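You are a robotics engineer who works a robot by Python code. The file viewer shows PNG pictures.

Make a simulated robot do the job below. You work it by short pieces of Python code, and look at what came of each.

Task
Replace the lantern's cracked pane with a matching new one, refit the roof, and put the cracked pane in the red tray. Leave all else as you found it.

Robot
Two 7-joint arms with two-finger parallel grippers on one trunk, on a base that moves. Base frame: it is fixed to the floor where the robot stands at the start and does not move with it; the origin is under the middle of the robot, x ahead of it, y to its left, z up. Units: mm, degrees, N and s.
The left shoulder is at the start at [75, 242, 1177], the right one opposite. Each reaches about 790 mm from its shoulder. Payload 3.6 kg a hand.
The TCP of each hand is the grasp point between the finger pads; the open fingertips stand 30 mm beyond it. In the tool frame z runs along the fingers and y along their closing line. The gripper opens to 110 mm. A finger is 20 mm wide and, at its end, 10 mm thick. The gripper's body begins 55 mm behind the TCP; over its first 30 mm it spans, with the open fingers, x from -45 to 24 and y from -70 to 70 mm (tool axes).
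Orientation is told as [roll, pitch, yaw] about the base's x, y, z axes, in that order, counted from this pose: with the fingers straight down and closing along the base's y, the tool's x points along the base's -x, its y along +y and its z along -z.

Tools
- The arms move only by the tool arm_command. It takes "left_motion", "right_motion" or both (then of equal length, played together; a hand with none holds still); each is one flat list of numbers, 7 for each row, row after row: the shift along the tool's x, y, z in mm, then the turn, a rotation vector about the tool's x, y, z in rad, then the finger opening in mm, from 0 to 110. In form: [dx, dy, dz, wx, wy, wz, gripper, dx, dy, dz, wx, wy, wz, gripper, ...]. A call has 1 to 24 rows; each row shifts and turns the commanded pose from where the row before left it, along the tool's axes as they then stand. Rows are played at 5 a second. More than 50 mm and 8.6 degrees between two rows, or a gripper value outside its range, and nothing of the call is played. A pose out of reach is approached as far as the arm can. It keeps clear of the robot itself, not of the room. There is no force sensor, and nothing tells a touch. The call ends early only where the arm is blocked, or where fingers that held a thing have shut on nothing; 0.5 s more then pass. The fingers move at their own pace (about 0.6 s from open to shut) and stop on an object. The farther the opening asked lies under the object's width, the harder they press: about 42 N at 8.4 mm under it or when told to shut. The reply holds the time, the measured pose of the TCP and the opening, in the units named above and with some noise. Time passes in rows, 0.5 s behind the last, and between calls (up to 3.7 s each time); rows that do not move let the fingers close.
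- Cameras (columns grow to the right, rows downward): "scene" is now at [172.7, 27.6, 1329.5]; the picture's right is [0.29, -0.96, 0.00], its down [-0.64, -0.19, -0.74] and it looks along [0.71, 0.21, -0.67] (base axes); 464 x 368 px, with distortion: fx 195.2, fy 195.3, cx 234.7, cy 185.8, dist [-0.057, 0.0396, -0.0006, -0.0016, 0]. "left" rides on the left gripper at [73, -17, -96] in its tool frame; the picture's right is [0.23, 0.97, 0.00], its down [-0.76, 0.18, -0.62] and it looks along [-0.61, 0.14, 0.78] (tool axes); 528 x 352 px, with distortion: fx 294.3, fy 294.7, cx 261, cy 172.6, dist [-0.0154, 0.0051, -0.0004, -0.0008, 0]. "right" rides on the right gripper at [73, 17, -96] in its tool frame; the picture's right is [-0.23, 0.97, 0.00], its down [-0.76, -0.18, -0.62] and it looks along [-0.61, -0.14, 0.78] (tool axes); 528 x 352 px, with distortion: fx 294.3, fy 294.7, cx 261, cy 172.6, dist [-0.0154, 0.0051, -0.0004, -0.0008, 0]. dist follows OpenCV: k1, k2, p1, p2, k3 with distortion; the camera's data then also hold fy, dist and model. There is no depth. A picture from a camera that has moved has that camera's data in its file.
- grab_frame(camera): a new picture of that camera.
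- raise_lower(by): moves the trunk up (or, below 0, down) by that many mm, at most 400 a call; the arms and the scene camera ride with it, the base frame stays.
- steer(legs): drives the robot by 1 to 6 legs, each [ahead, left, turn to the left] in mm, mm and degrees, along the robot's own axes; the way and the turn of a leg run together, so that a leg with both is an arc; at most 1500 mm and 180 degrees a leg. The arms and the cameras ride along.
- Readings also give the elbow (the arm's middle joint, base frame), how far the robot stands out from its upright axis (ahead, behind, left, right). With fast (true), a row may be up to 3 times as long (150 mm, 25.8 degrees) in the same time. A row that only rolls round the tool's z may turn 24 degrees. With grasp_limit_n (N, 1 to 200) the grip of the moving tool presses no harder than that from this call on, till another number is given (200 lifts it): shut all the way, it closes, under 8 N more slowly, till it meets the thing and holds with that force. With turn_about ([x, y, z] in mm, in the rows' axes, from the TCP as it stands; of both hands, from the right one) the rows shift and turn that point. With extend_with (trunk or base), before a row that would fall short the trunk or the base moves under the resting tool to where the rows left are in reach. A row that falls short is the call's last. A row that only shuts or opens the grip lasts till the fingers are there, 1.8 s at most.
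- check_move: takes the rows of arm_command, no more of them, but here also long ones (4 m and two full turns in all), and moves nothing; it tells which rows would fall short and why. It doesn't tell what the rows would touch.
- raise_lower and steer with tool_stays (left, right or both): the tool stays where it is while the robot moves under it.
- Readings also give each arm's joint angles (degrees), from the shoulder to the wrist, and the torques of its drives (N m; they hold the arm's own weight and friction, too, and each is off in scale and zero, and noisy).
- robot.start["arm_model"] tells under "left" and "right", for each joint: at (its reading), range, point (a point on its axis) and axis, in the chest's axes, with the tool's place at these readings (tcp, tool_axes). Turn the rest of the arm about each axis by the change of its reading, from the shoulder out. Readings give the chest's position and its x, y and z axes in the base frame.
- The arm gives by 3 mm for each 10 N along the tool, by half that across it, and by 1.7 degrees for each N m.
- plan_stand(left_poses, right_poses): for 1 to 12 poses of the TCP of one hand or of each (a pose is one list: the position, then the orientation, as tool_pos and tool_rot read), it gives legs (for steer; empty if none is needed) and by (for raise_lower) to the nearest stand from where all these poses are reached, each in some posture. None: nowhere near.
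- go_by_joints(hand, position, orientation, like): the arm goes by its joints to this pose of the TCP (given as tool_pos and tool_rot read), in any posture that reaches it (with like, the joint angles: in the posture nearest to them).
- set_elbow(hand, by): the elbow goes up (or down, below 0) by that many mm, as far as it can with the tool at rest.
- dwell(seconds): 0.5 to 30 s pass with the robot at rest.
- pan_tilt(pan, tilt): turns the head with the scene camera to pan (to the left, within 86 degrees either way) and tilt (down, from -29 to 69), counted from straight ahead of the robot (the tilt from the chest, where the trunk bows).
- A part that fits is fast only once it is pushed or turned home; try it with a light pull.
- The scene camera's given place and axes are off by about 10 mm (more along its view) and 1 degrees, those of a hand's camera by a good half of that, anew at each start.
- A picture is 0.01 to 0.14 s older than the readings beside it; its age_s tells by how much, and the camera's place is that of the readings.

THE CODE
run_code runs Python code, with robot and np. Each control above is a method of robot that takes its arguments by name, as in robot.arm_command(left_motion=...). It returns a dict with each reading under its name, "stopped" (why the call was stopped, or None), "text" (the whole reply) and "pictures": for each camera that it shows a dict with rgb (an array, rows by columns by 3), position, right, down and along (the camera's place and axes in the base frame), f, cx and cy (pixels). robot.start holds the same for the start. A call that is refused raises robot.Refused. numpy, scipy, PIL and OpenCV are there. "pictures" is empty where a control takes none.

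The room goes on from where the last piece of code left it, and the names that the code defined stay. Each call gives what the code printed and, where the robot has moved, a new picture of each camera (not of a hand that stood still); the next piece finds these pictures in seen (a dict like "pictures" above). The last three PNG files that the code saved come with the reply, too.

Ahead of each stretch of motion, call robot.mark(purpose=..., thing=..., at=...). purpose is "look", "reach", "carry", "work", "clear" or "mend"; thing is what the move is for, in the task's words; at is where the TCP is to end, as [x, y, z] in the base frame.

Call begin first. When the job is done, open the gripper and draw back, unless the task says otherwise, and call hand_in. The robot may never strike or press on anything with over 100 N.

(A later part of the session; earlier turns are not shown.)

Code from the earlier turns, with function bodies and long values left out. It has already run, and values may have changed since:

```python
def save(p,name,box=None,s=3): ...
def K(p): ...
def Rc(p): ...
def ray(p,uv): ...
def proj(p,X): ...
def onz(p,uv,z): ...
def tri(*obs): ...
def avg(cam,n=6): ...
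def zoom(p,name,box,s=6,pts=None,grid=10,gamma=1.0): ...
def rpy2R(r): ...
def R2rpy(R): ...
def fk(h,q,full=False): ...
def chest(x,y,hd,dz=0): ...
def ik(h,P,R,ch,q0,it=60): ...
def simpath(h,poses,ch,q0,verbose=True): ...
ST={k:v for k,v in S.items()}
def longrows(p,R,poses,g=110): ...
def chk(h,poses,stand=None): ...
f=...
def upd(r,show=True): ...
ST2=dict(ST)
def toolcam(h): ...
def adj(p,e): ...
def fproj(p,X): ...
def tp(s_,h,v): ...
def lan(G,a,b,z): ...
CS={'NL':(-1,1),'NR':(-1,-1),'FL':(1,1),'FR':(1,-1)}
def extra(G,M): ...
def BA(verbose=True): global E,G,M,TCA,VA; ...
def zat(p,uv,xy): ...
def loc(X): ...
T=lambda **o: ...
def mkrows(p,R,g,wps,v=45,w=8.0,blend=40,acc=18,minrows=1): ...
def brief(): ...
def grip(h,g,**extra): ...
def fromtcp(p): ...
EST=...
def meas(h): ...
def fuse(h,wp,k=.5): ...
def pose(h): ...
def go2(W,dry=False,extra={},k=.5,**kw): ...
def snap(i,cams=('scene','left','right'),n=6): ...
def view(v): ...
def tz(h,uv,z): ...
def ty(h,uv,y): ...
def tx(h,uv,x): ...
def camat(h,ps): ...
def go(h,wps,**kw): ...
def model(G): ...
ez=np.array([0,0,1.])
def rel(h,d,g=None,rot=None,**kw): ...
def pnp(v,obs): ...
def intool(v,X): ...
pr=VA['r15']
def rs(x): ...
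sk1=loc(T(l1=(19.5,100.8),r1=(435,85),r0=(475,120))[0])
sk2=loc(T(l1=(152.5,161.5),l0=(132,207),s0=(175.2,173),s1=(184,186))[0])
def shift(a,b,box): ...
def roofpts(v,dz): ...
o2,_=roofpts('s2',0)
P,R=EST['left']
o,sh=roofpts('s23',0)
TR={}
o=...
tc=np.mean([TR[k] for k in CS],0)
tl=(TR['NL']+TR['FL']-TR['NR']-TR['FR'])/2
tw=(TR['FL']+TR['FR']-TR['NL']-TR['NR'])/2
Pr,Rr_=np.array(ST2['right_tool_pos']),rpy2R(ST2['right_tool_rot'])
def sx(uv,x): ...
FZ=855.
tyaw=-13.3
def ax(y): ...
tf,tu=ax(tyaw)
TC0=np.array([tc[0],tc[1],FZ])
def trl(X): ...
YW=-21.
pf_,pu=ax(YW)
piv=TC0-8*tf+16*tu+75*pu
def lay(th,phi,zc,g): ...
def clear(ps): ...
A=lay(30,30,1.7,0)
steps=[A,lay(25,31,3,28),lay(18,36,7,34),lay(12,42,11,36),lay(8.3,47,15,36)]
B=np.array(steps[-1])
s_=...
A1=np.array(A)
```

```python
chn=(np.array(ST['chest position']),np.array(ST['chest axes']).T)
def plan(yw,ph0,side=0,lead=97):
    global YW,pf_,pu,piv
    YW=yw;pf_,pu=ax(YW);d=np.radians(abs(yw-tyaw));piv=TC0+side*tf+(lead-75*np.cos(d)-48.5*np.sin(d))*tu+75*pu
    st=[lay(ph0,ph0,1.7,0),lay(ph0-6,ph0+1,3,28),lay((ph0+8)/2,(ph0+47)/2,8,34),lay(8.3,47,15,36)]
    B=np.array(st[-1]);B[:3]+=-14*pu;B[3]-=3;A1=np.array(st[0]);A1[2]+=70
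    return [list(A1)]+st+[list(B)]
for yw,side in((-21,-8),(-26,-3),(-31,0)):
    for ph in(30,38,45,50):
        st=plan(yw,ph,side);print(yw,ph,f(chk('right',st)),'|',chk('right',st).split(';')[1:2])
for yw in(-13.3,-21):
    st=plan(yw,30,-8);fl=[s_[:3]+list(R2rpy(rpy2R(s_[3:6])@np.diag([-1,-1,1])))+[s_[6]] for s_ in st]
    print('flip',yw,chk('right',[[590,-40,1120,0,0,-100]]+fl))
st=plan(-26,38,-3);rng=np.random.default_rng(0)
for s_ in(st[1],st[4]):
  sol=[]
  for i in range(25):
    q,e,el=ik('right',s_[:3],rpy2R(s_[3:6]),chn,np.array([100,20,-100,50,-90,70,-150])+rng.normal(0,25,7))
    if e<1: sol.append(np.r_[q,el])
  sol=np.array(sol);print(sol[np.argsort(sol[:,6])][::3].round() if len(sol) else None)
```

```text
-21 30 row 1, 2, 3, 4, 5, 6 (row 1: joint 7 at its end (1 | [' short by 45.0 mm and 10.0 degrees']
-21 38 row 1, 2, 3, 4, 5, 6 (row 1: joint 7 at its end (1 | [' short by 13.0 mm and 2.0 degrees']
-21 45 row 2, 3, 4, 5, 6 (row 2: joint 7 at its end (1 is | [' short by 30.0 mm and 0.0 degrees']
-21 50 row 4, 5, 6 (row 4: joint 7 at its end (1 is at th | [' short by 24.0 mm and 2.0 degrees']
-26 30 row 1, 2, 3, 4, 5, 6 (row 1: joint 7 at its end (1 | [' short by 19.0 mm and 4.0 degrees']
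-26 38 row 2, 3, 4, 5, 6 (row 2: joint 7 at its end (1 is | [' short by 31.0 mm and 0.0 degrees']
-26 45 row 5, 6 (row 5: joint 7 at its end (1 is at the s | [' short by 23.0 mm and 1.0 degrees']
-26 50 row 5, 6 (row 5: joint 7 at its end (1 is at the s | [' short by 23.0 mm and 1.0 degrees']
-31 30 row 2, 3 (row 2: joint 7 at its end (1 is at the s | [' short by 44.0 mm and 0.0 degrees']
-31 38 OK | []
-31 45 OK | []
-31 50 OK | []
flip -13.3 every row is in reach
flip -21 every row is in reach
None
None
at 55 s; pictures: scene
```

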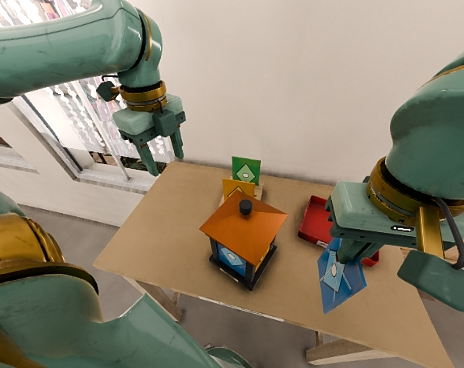

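```python
def plan(yw,ph0,side=0,lead=98):
    global YW,pf_,pu,piv
    YW=yw;pf_,pu=ax(YW);d=np.radians(abs(yw-tyaw));piv=TC0+side*tf+(lead-75*np.cos(d)-48.5*np.sin(d))*tu+75*pu
    st=[lay(ph0,ph0,1.7,0),lay(ph0-5,ph0,3,28),lay((ph0+8)/2,(ph0+52)/2,8,34),lay(8.3,52,15,38)]
    B=np.array(st[-1]);B[:3]+=-13*pu;B[3]-=3;A1=np.array(st[0]);A1[2]+=70
    return [list(A1)]+st+[list(B)]
for yw,ph in((-31,38),(-30,40),(-29,40)):
    st=plan(yw,ph);print(yw,ph,trl([piv+48.5*pf_,piv-48.5*pf_,piv-150*pu+48.5*pf_,piv-150*pu-48.5*pf_])[:,:2].round().tolist())
    for s_ in st:print(np.round(s_,1),clear(s_))
    up=np.array(st[-1]);up[2]+=140
    print(chk('right',st+[list(up)]))
    go('right',st[:2],dry=True)
    lo=[list(np.array(s_)-[0,0,6,0,0,0,0]) for s_ in st];print('6 lower',chk('right',lo))
st=plan(-31,38)
simpath('right',[np.round(s_[:6]).tolist() for s_ in st],chn,ST['right_joint angles'])
```

```text
-31 38 [[69.0, 69.0], [-23.0, 98.0], [23.0, -74.0], [-69.0, -45.0]]
[ 709.4  -79.4 1020.    52.     0.   -31.     0. ] floor 137.0 rim 127.5
[709.4 -79.4 950.   52.    0.  -31.    0. ] floor 67.0 rim 57.5
[708.8 -80.5 949.6  52.    0.  -31.   28. ] floor 57.2 rim 57.2
[702.5 -90.9 931.3  45.    0.  -31.   34. ] floor 36.0 rim 45.9
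[ 696.9 -100.3  900.2   38.     0.   -31.    38. ] floor 3.7 rim 17.3
[ 690.2 -111.4  900.2   35.     0.   -31.    38. ] floor 4.0 rim 7.7
every row is in reach
12 rows; every row is in reach
6 lower every row is in reach
-30 40 [[68.0, 70.0], [-25.0, 98.0], [25.0, -74.0], [-68.0, -46.0]]
[ 711.9  -76.4 1024.    50.     0.   -30.     0. ] floor 140.6 rim 134.3
[711.9 -76.4 954.   50.    0.  -30.    0. ] floor 70.6 rim 64.3
[711.2 -77.5 953.7  50.    0.  -30.   28. ] floor 61.0 rim 63.9
[704.1 -89.8 933.6  44.    0.  -30.   34. ] floor 38.2 rim 48.7
[ 698.  -100.5  900.2   38.     0.   -30.    38. ] floor 3.7 rim 17.3
[ 691.5 -111.7  900.2   35.     0.   -30.    38. ] floor 4.0 rim 7.8
every row is in reach
12 rows; every row is in reach
6 lower every row is in reach
-29 40 [[67.0, 72.0], [-26.0, 98.0], [26.0, -73.0], [-67.0, -46.0]]
[ 712.6  -76.3 1024.    50.     0.   -29.     0. ] floor 140.6 rim 134.3
[712.6 -76.3 954.   50.    0.  -29.    0. ] floor 70.6 rim 64.3
[712.  -77.4 953.7  50.    0.  -29.   28. ] floor 61.0 rim 63.9
[705.1 -89.8 933.6  44.    0.  -29.   34. ] floor 38.2 rim 48.8
[ 699.1 -100.6  900.2   38.     0.   -29.    38. ] floor 3.7 rim 17.4
[ 692.8 -112.   900.2   35.     0.   -29.    38. ] floor 4.0 rim 7.8
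every row is in reach
12 rows; every row is in reach
6 lower every row is in reach
right [709.0, -79.0, 1020.0, 52.0, 0.0, -31.0] q [  78.   29.  -80.   72.  -80.   56. -159.] e 0.1 el [ 355. -287. 1165.]
right [709.0, -79.0, 950.0, 52.0, 0.0, -31.0] q [  70.   25.  -78.   64.  -80.   54. -168.] e 0.1 el [ 355. -268. 1126.]
right [709.0, -80.0, 950.0, 52.0, 0.0, -31.0] q [  70.   25.  -77.   64.  -80.   55. -168.] e 0.1 el [ 354. -267. 1125.]
right [703.0, -91.0, 931.0, 45.0, 0.0, -31.0] q [  72.   25.  -82.   63.  -85.   56. -164.] e 0.1 el [ 359. -267. 1132.]
right [697.0, -100.0, 900.0, 38.0, 0.0, -31.0] q [  72.   23.  -86.   60.  -89.   57. -162.] e 0.1 el [ 366. -259. 1133.]
right [690.0, -111.0, 900.0, 35.0, 0.0, -31.0] q [  74.   25.  -88.   62.  -91.   59. -160.] e 0.1 el [ 364. -266. 1140.]
at 55 s; pictures: scene
```

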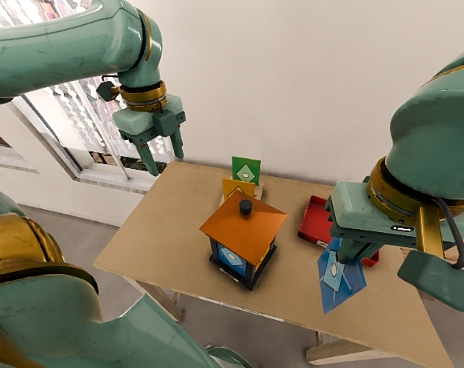

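```python
st=plan(-30,40,0,96)
a1=np.array(st[1]);a1[2]+=12
robot.mark(purpose='carry',thing="cracked pane",at=[float(x) for x in st[1][:3]])
go('right',[st[0],list(a1)],v=38,w=7,acc=11,blend=25)
snap(24)
P,R=EST['right'];cs=np.array([P+R@[x,0,z] for x in(47.3,-49) for z in(1.7,151.7)]);print(trl(cs))
zoom(view('s24'),'a.png',(285,160,430,280),7,gamma=.6,pts=fproj(VA['s2'],cs))
zoom(view('r24'),'b.png',(60,0,400,240),3,grid=20,gamma=.6,pts=fproj(view('r24'),np.vstack([cs,[TR[k] for k in CS]])))
```

```text
14 rows; every row is in reach
t 58.3 stopped None chest [206.1, 160.0, 1249.7]
left [600.3, 399.0, 1164.0] [-0.1, 0.3, -110.4] g 60.3 q [-24.4, 99.1, 49.3, 129.3, 151.1, -123.6, -0.6] tq [7.44, 11.45, 5.66, -2.33, -0.09, -0.31, -0.16]
right [713.1, -78.3, 965.3] [49.9, 0.1, -29.9] g 3.1 q [73.8, 25.3, -81.0, 64.5, -79.7, 56.0, -166.0] tq [19.95, 0.21, 6.08, 2.4, 0.5, -0.2, -0.03]
right vs aim: tcp [ 1.71  0.08 -0.74] cam [ 1.08  0.19 -1.49] fk [0.62 1.16 1.48] rot [ 49.84   0.13 -29.88] | est [712.03 -78.19 965.86]
[[-55.84 -12.89 109.81]
 [-23.07  97.11  13.24]
 [ 36.43 -40.47 109.71]
 [ 69.19  69.53  13.13]]
at 58 s; pictures: scene, right, a.png, b.png
```

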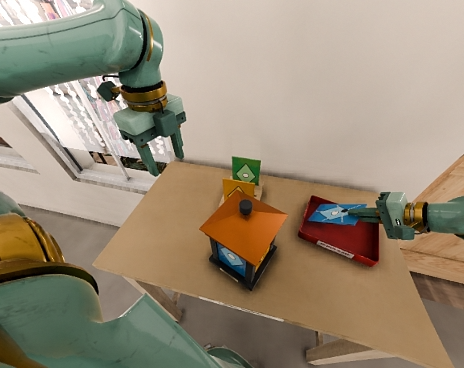

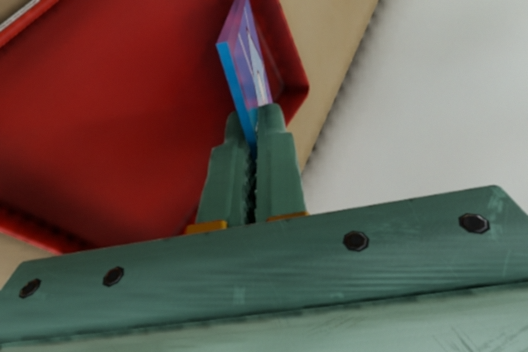

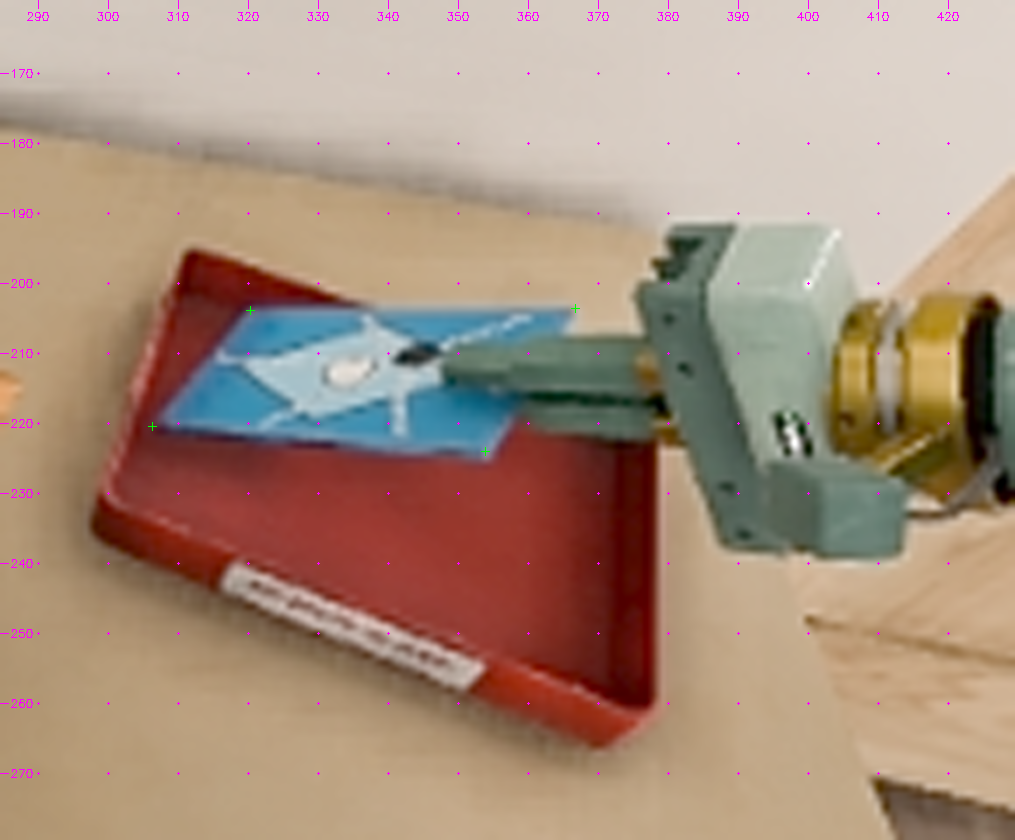

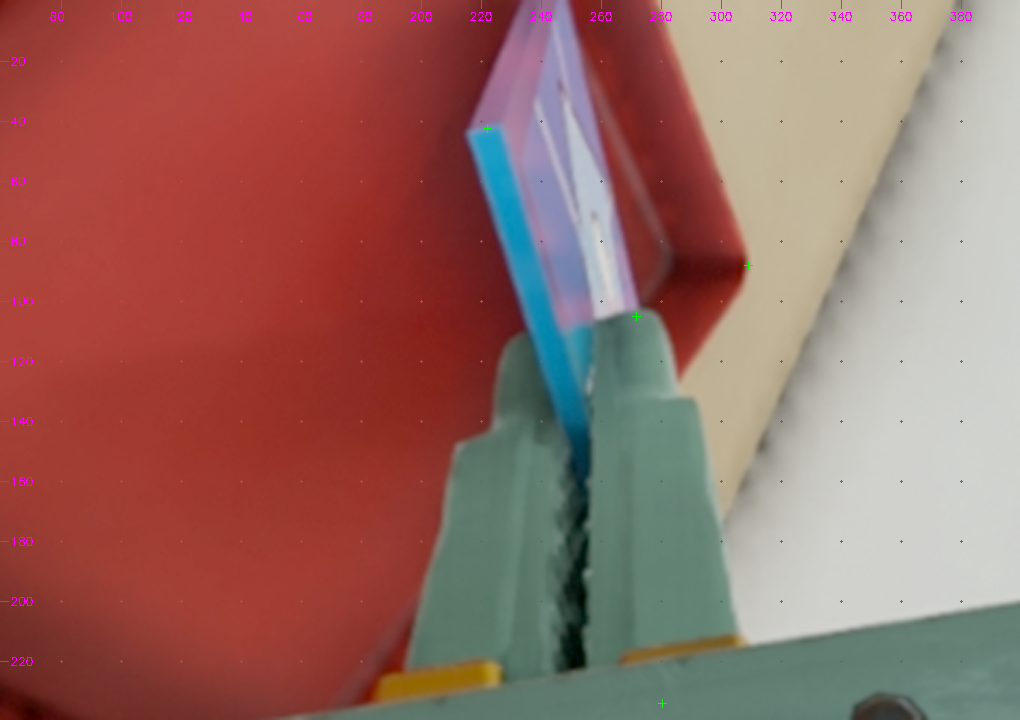

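```python
p=view('r24');print(trl(zat(p,(283.5,85),TC0+76.5*tf+102.5*tu)),trl(zat(p,(308.5,88),TC0+80*tf+106*tu)))
for u in[(257,25),(270,55)]:
    o,d=ray(p,u);t=((TC0+104*tu-o)@tu)/(d@tu);print(trl(o+t*d))
zoom(p,'a.png',(240,0,330,130),7,gamma=.6)
```

```text
[[ 76.39 102.61   2.55]] [[ 80.23 105.77  28.83]]
[[ 12.61 104.     1.64]]
[[ 42.38 104.     1.05]]
at 58 s; pictures: a.png
```

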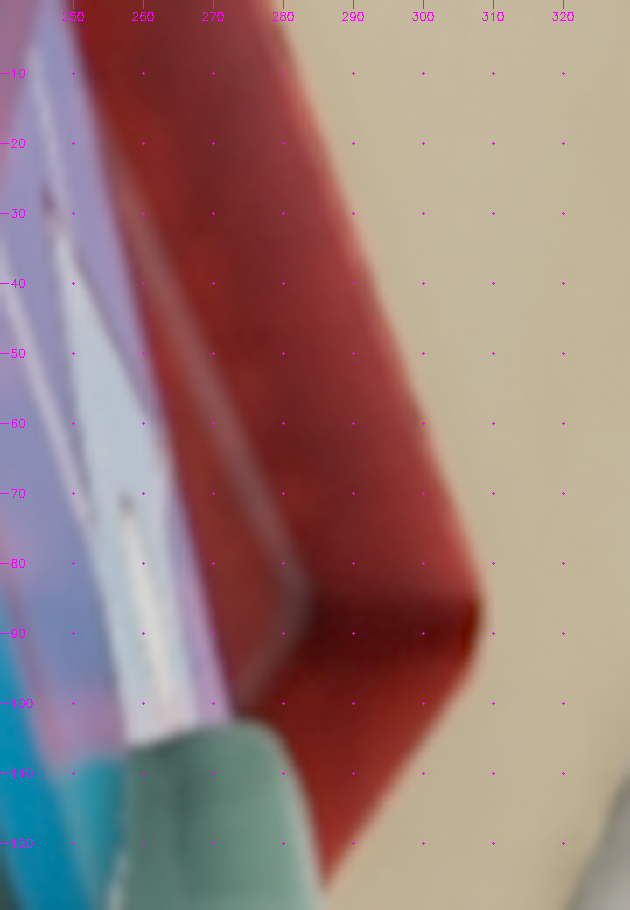

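```python
robot.mark(purpose='carry',thing="cracked pane",at=[float(x) for x in st[4][:3]])
a1=np.array(st[1]);a1[2]-=.5
go('right',[list(a1)],v=6,acc=4)
r=go('right',[st[2]],minrows=4)
snap(25,('scene','right'))
zoom(view('s25'),'a.png',(285,160,430,280),7,gamma=.6)
zoom(view('r25'),'b.png',(60,0,400,240),3,grid=20,gamma=.6)
```

```text
4 rows; every row is in reach
t 59.9 stopped None chest [206.1, 159.9, 1249.7]
left [600.3, 398.9, 1164.0] [-0.1, 0.3, -110.4] g 60.3 q [-24.4, 99.1, 49.3, 129.3, 151.1, -123.6, -0.6] tq [7.38, 11.26, 5.57, -2.53, -0.07, -0.3, -0.14]
right [712.7, -77.5, 954.3] [49.9, 0.1, -29.9] g 3.1 q [72.6, 24.7, -80.8, 62.9, -79.4, 55.8, -167.7] tq [19.9, 0.09, 6.01, 2.48, 0.46, -0.22, -0.04]
right vs aim: tcp [1.31 0.88 0.76] cam [ 0.33  0.21 -0.32] fk [ 0.28 -0.38  1.77] rot [ 49.84   0.1  -29.86] | est [711.79 -78.18 953.91]
4 rows; every row is in reach
t 61.4 stopped None chest [206.0, 159.9, 1249.7]
left [600.2, 398.9, 1164.1] [-0.1, 0.3, -110.4] g 60.3 q [-24.4, 99.1, 49.3, 129.3, 151.1, -123.6, -0.6] tq [7.83, 11.38, 5.63, -2.68, -0.12, -0.32, -0.11]
right [711.2, -79.1, 952.3] [50.1, 0.0, -29.9] g 28.1 q [72.3, 25.2, -80.7, 63.7, -79.4, 55.3, -167.6] tq [19.36, 0.61, 5.78, 2.37, 0.38, -0.16, -0.07]
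right vs aim: tcp [ 0.43  0.37 -1.39] cam [ 0.31 -0.54 -1.34] fk [-1.16  0.39  1.01] rot [ 50.02  -0.09 -29.91] | est [710.77 -79.39 953.3 ]
at 61 s; pictures: scene, right, a.png, b.png
```

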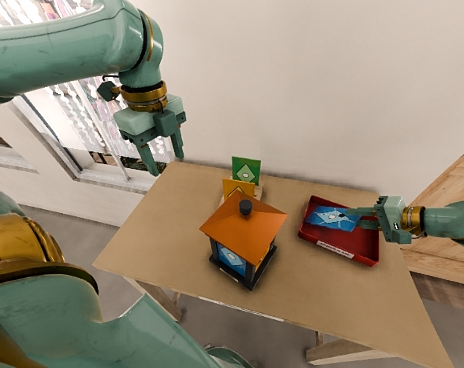

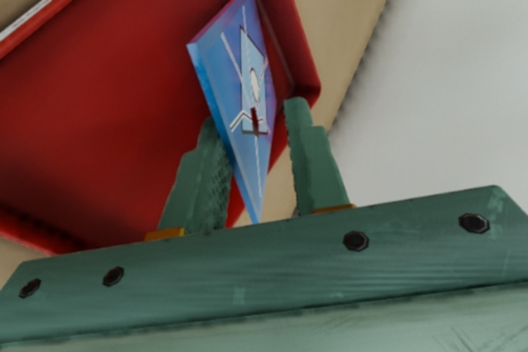

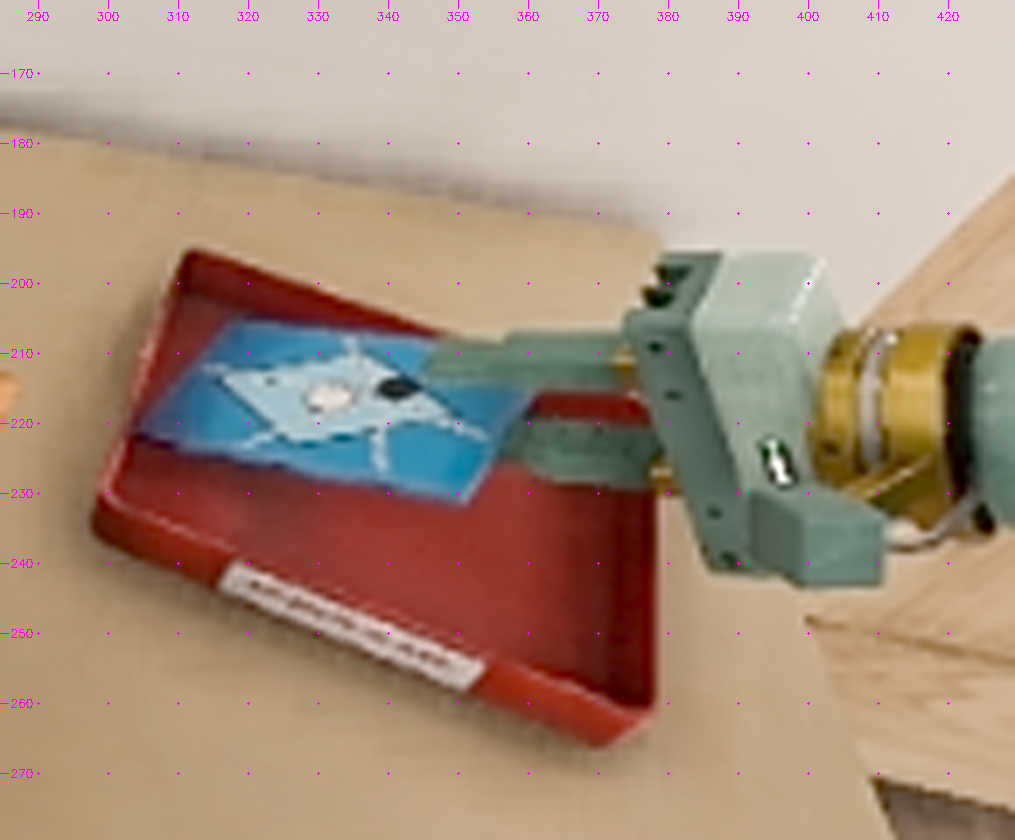

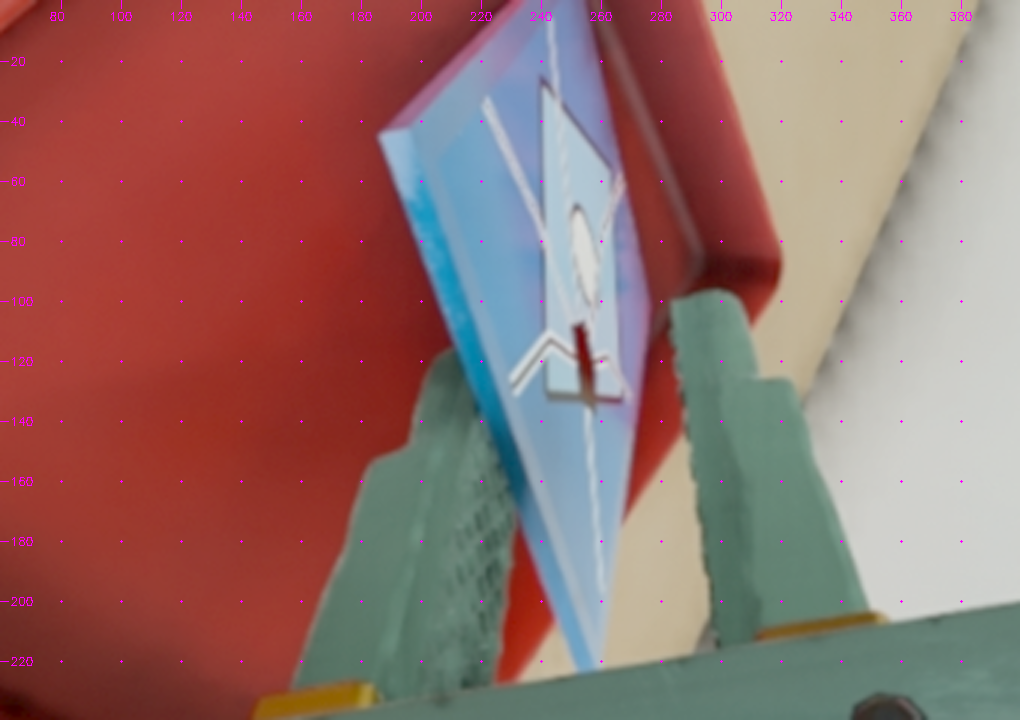

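```python
c=tx('right',(191,43),47.3);print(c)
piv=piv+max(0,min(c[2]-3,7))*pu
arc=[lay(27,43,6,32),lay(17,48,10,36),lay(8.6,52,14,38)]
for s_ in arc:print(np.round(s_,1),clear(s_))
robot.mark(purpose='carry',thing="cracked pane",at=[float(x) for x in arc[-1][:3]])
go('right',arc,v=9,w=3,acc=4,blend=8)
snap(26,('scene','right'))
zoom(view('s26'),'a.png',(285,160,430,280),7,gamma=.6)
zoom(view('r26'),'b.png',(60,0,400,240),3,grid=20,gamma=.6)
```

```text
[ 47.3  -12.58  12.27]
[708.8 -82.9 938.9  47.    0.  -30.   32. ] floor 44.4 rim 53.0
[704.  -91.2 918.3  42.    0.  -30.   36. ] floor 22.3 rim 36.8
[701.4 -95.7 900.2  38.    0.  -30.   38. ] floor 3.7 rim 21.6
9 rows; every row is in reach
t 63.9 stopped None chest [205.9, 159.8, 1249.7]
left [598.6, 399.8, 1164.3] [-0.1, 0.3, -110.4] g 60.3 q [-24.4, 99.1, 49.3, 129.3, 151.1, -123.6, -0.6] tq [7.57, 11.29, 5.68, -2.27, -0.12, -0.33, -0.13]
right [699.7, -96.1, 899.6] [38.2, -0.3, -30.4] g 38.4 q [73.6, 22.5, -88.3, 59.3, -86.4, 56.3, -163.0] tq [19.59, -0.79, 5.28, 2.22, 0.32, -0.25, -0.04]
right vs aim: tcp [-1.67 -0.36 -0.56] cam [-0.88 -1.09 -1.27] fk [-1.68  0.84  0.77] rot [ 38.17  -0.22 -30.36] | est [700.63 -95.86 899.96]
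at 64 s; pictures: scene, right, a.png, b.png
```

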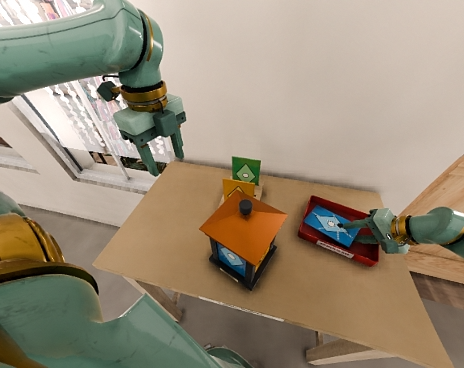

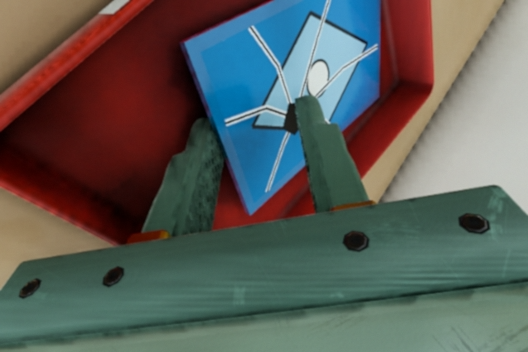

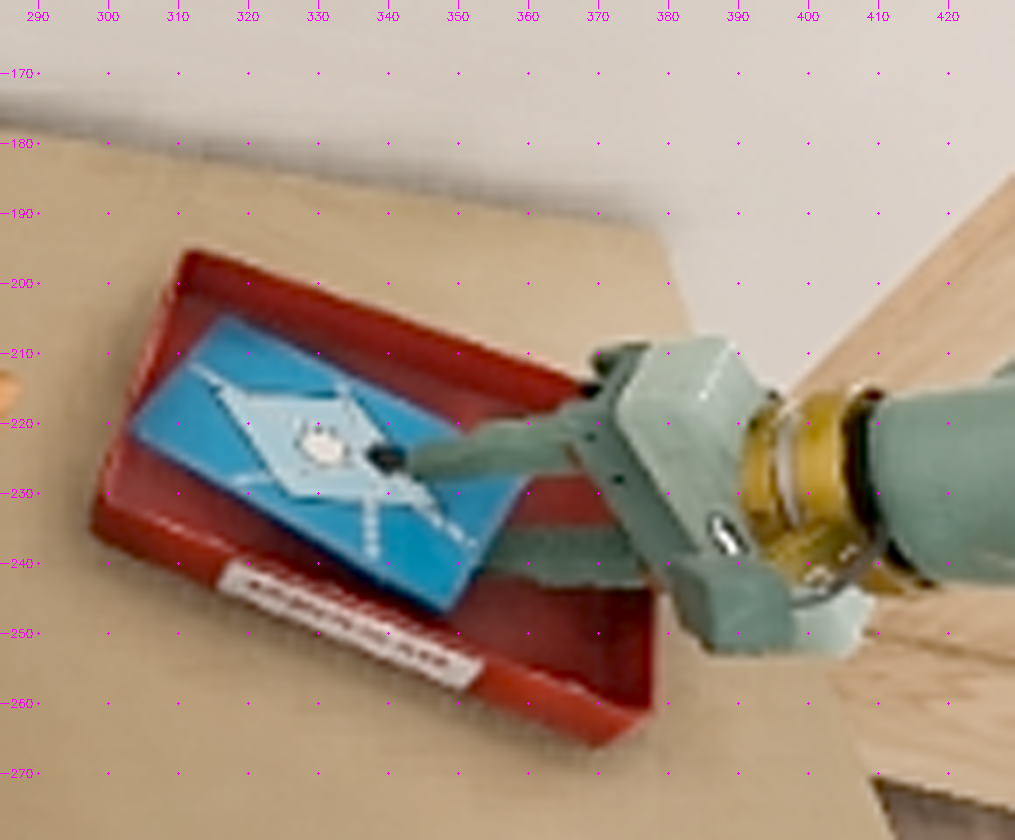

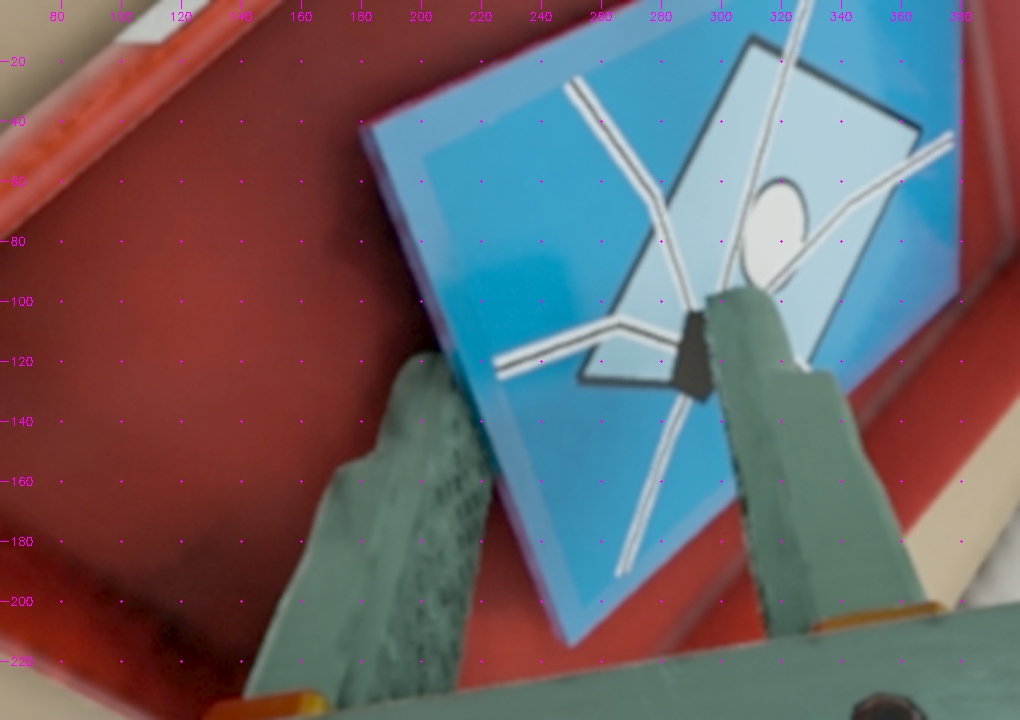

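```python
print(tx('right',(179.5,41.5),47.3))
B=np.array(arc[-1]);B[:3]+=-17*pu-.8*ez;B[3]-=3;print(clear(B))
robot.mark(purpose='clear',thing="cracked pane",at=[float(x) for x in B[:3]])
go('right',[list(B)],v=7,w=3,acc=4)
snap(27,('scene','right'))
zoom(view('s27'),'a.png',(285,160,430,280),7,gamma=.6)
zoom(view('r27'),'b.png',(60,0,400,240),3,grid=20,gamma=.6)
```

```text
[ 47.3  -18.61  19.62]
floor 3.2 rim 8.6
4 rows; every row is in reach
t 65.2 stopped None chest [206.0, 159.9, 1249.7]
left [598.6, 399.9, 1164.3] [-0.1, 0.3, -110.4] g 60.3 q [-24.4, 99.1, 49.3, 129.3, 151.1, -123.6, -0.6] tq [7.71, 11.42, 5.88, -2.59, -0.06, -0.32, -0.16]
right [693.6, -110.0, 899.4] [35.1, -0.2, -29.9] g 38.4 q [75.2, 23.9, -90.2, 60.4, -88.0, 58.3, -162.3] tq [19.47, 0.92, 5.29, 1.68, 0.26, -0.03, -0.07]
right vs aim: tcp [0.73 0.46 0.04] cam [ 0.22  0.02 -0.47] fk [-0.13  0.72  2.14] rot [ 35.09  -0.15 -29.88] | est [ 693.06 -110.25  899.58]
at 65 s; pictures: scene, right, a.png, b.png
```

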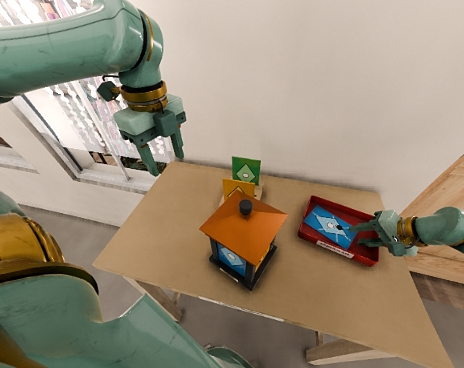

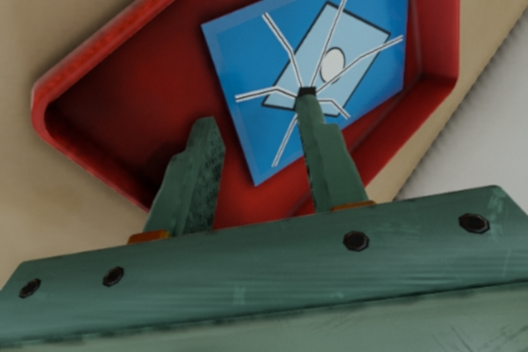

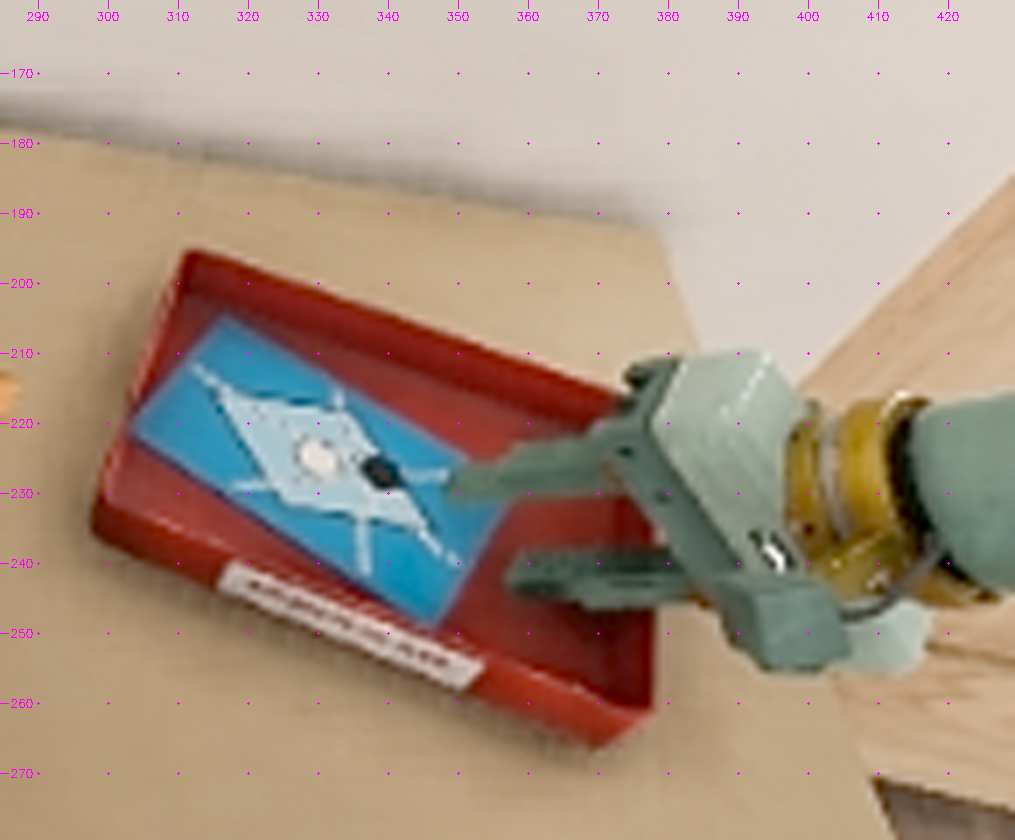

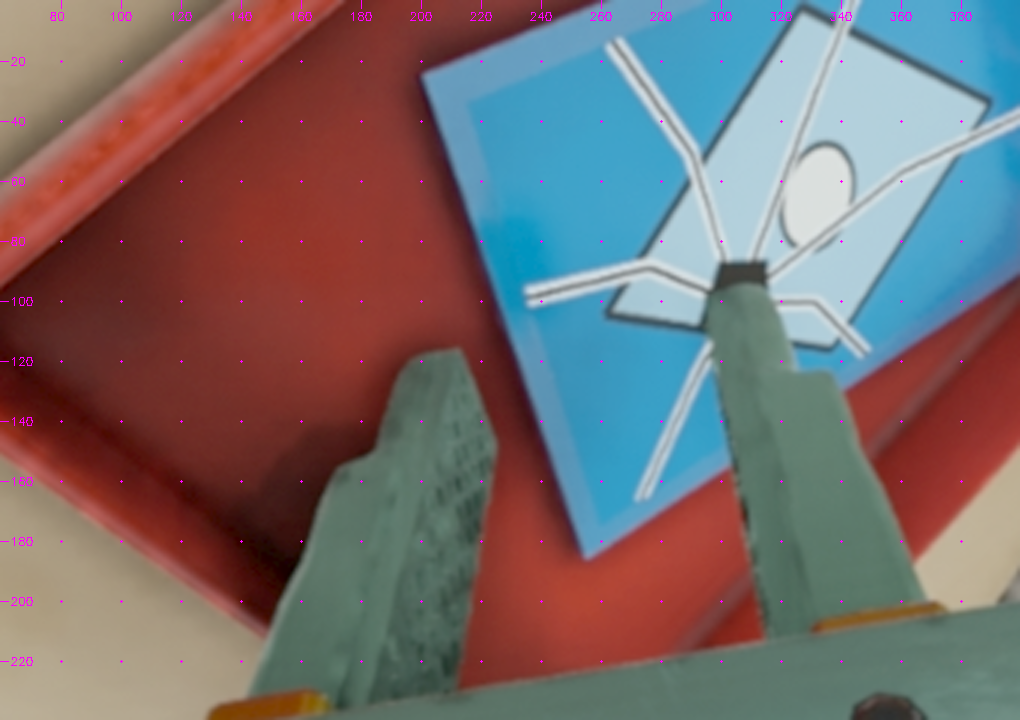

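```python
robot.mark(purpose='clear',thing="cracked pane",at=[600,-110,1100])
go('right',[[690,-113,975,33,0,-30,40],[600,-110,1100,15,0,-25,110]],v=40,acc=14,blend=30)
snap(28)
save(np.vstack([view(v)['rgb'][145:305,170:400] for v in('s2','s28')]),'a.png',None,4)
zoom(view('l28'),'b.png',(160,30,510,280),3,grid=0,gamma=.7,pts=fproj(view('l28'),np.array([M[k] for k in('rNL','rNR','bNL','bFL','yL','yR','gL','gR')]+[lan(G,*sk2)])))
o,sh=roofpts('s28',0);print(sh,o[:,0]-o2[:,0],np.linalg.lstsq(o[:,1:],o[:,0]-o2[:,0],rcond=None)[0])
```

```text
9 rows; every row is in reach
t 67.4 stopped None chest [205.9, 160.0, 1249.7]
left [598.6, 400.0, 1164.2] [-0.1, 0.3, -110.4] g 60.3 q [-24.4, 99.1, 49.3, 129.3, 151.1, -123.6, -0.6] tq [8.18, 11.08, 5.63, -2.61, -0.12, -0.28, -0.14]
right [600.5, -109.5, 1099.7] [15.0, 0.1, -25.0] g 110.2 q [107.4, 35.4, -99.8, 95.7, -99.2, 86.6, -142.4] tq [16.77, -0.51, 6.27, -1.3, 0.09, -0.01, -0.11]
right vs aim: tcp [ 0.5  0.5 -0.3] cam [-0.11 -0.84 -1.77] fk [-0.97  0.29  0.55] rot [ 14.94   0.06 -25.03] | est [ 599.99 -109.94 1099.77]
[0.06 0.  ] [ 0.21 -0.3  -0.06  0.58] [-1.17  0.53  1.52]
at 67 s; pictures: scene, right, a.png, b.png
```

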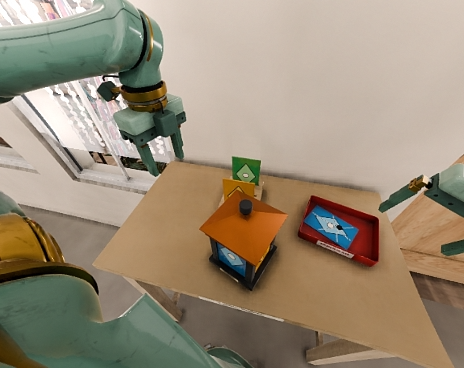

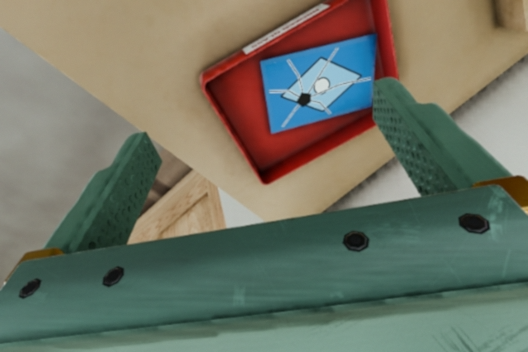

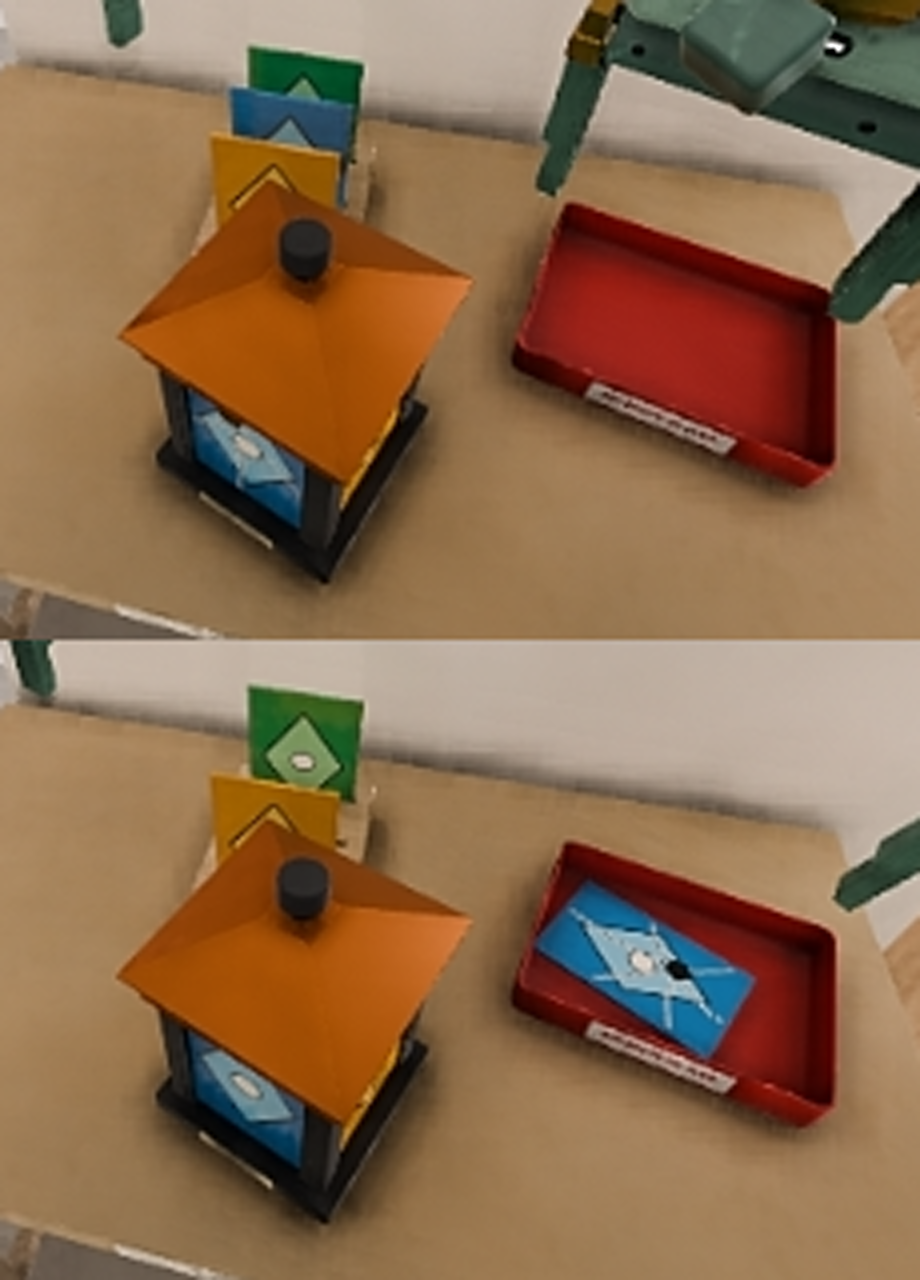

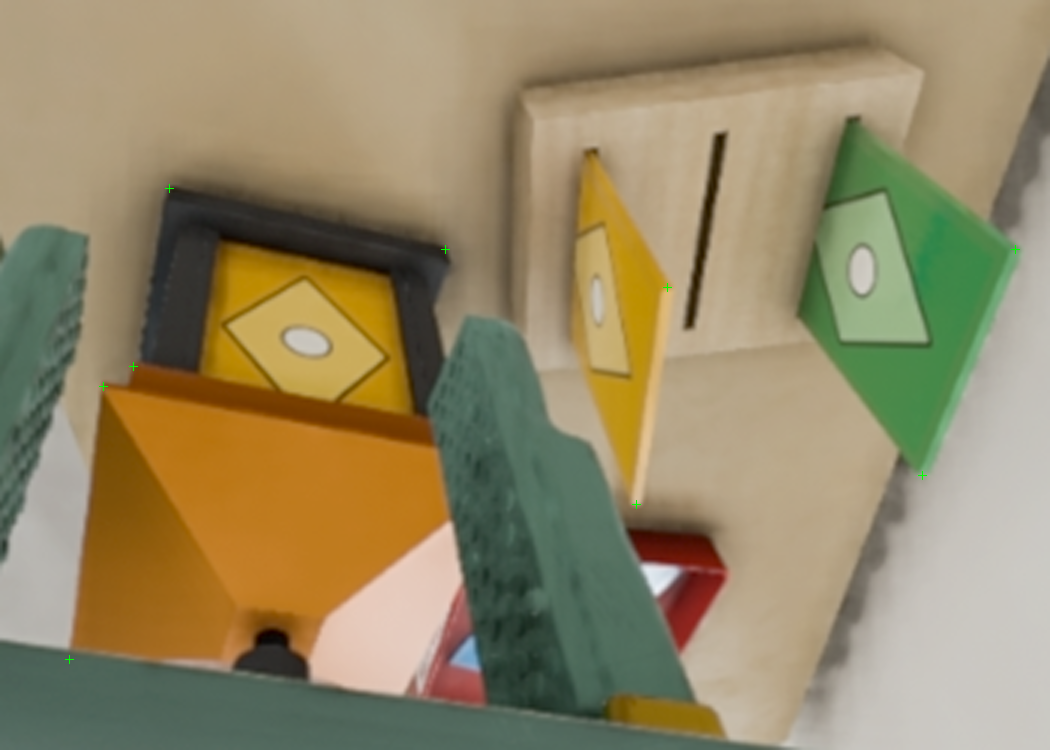

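Request:
hand_in()

```text
Handed in.
```

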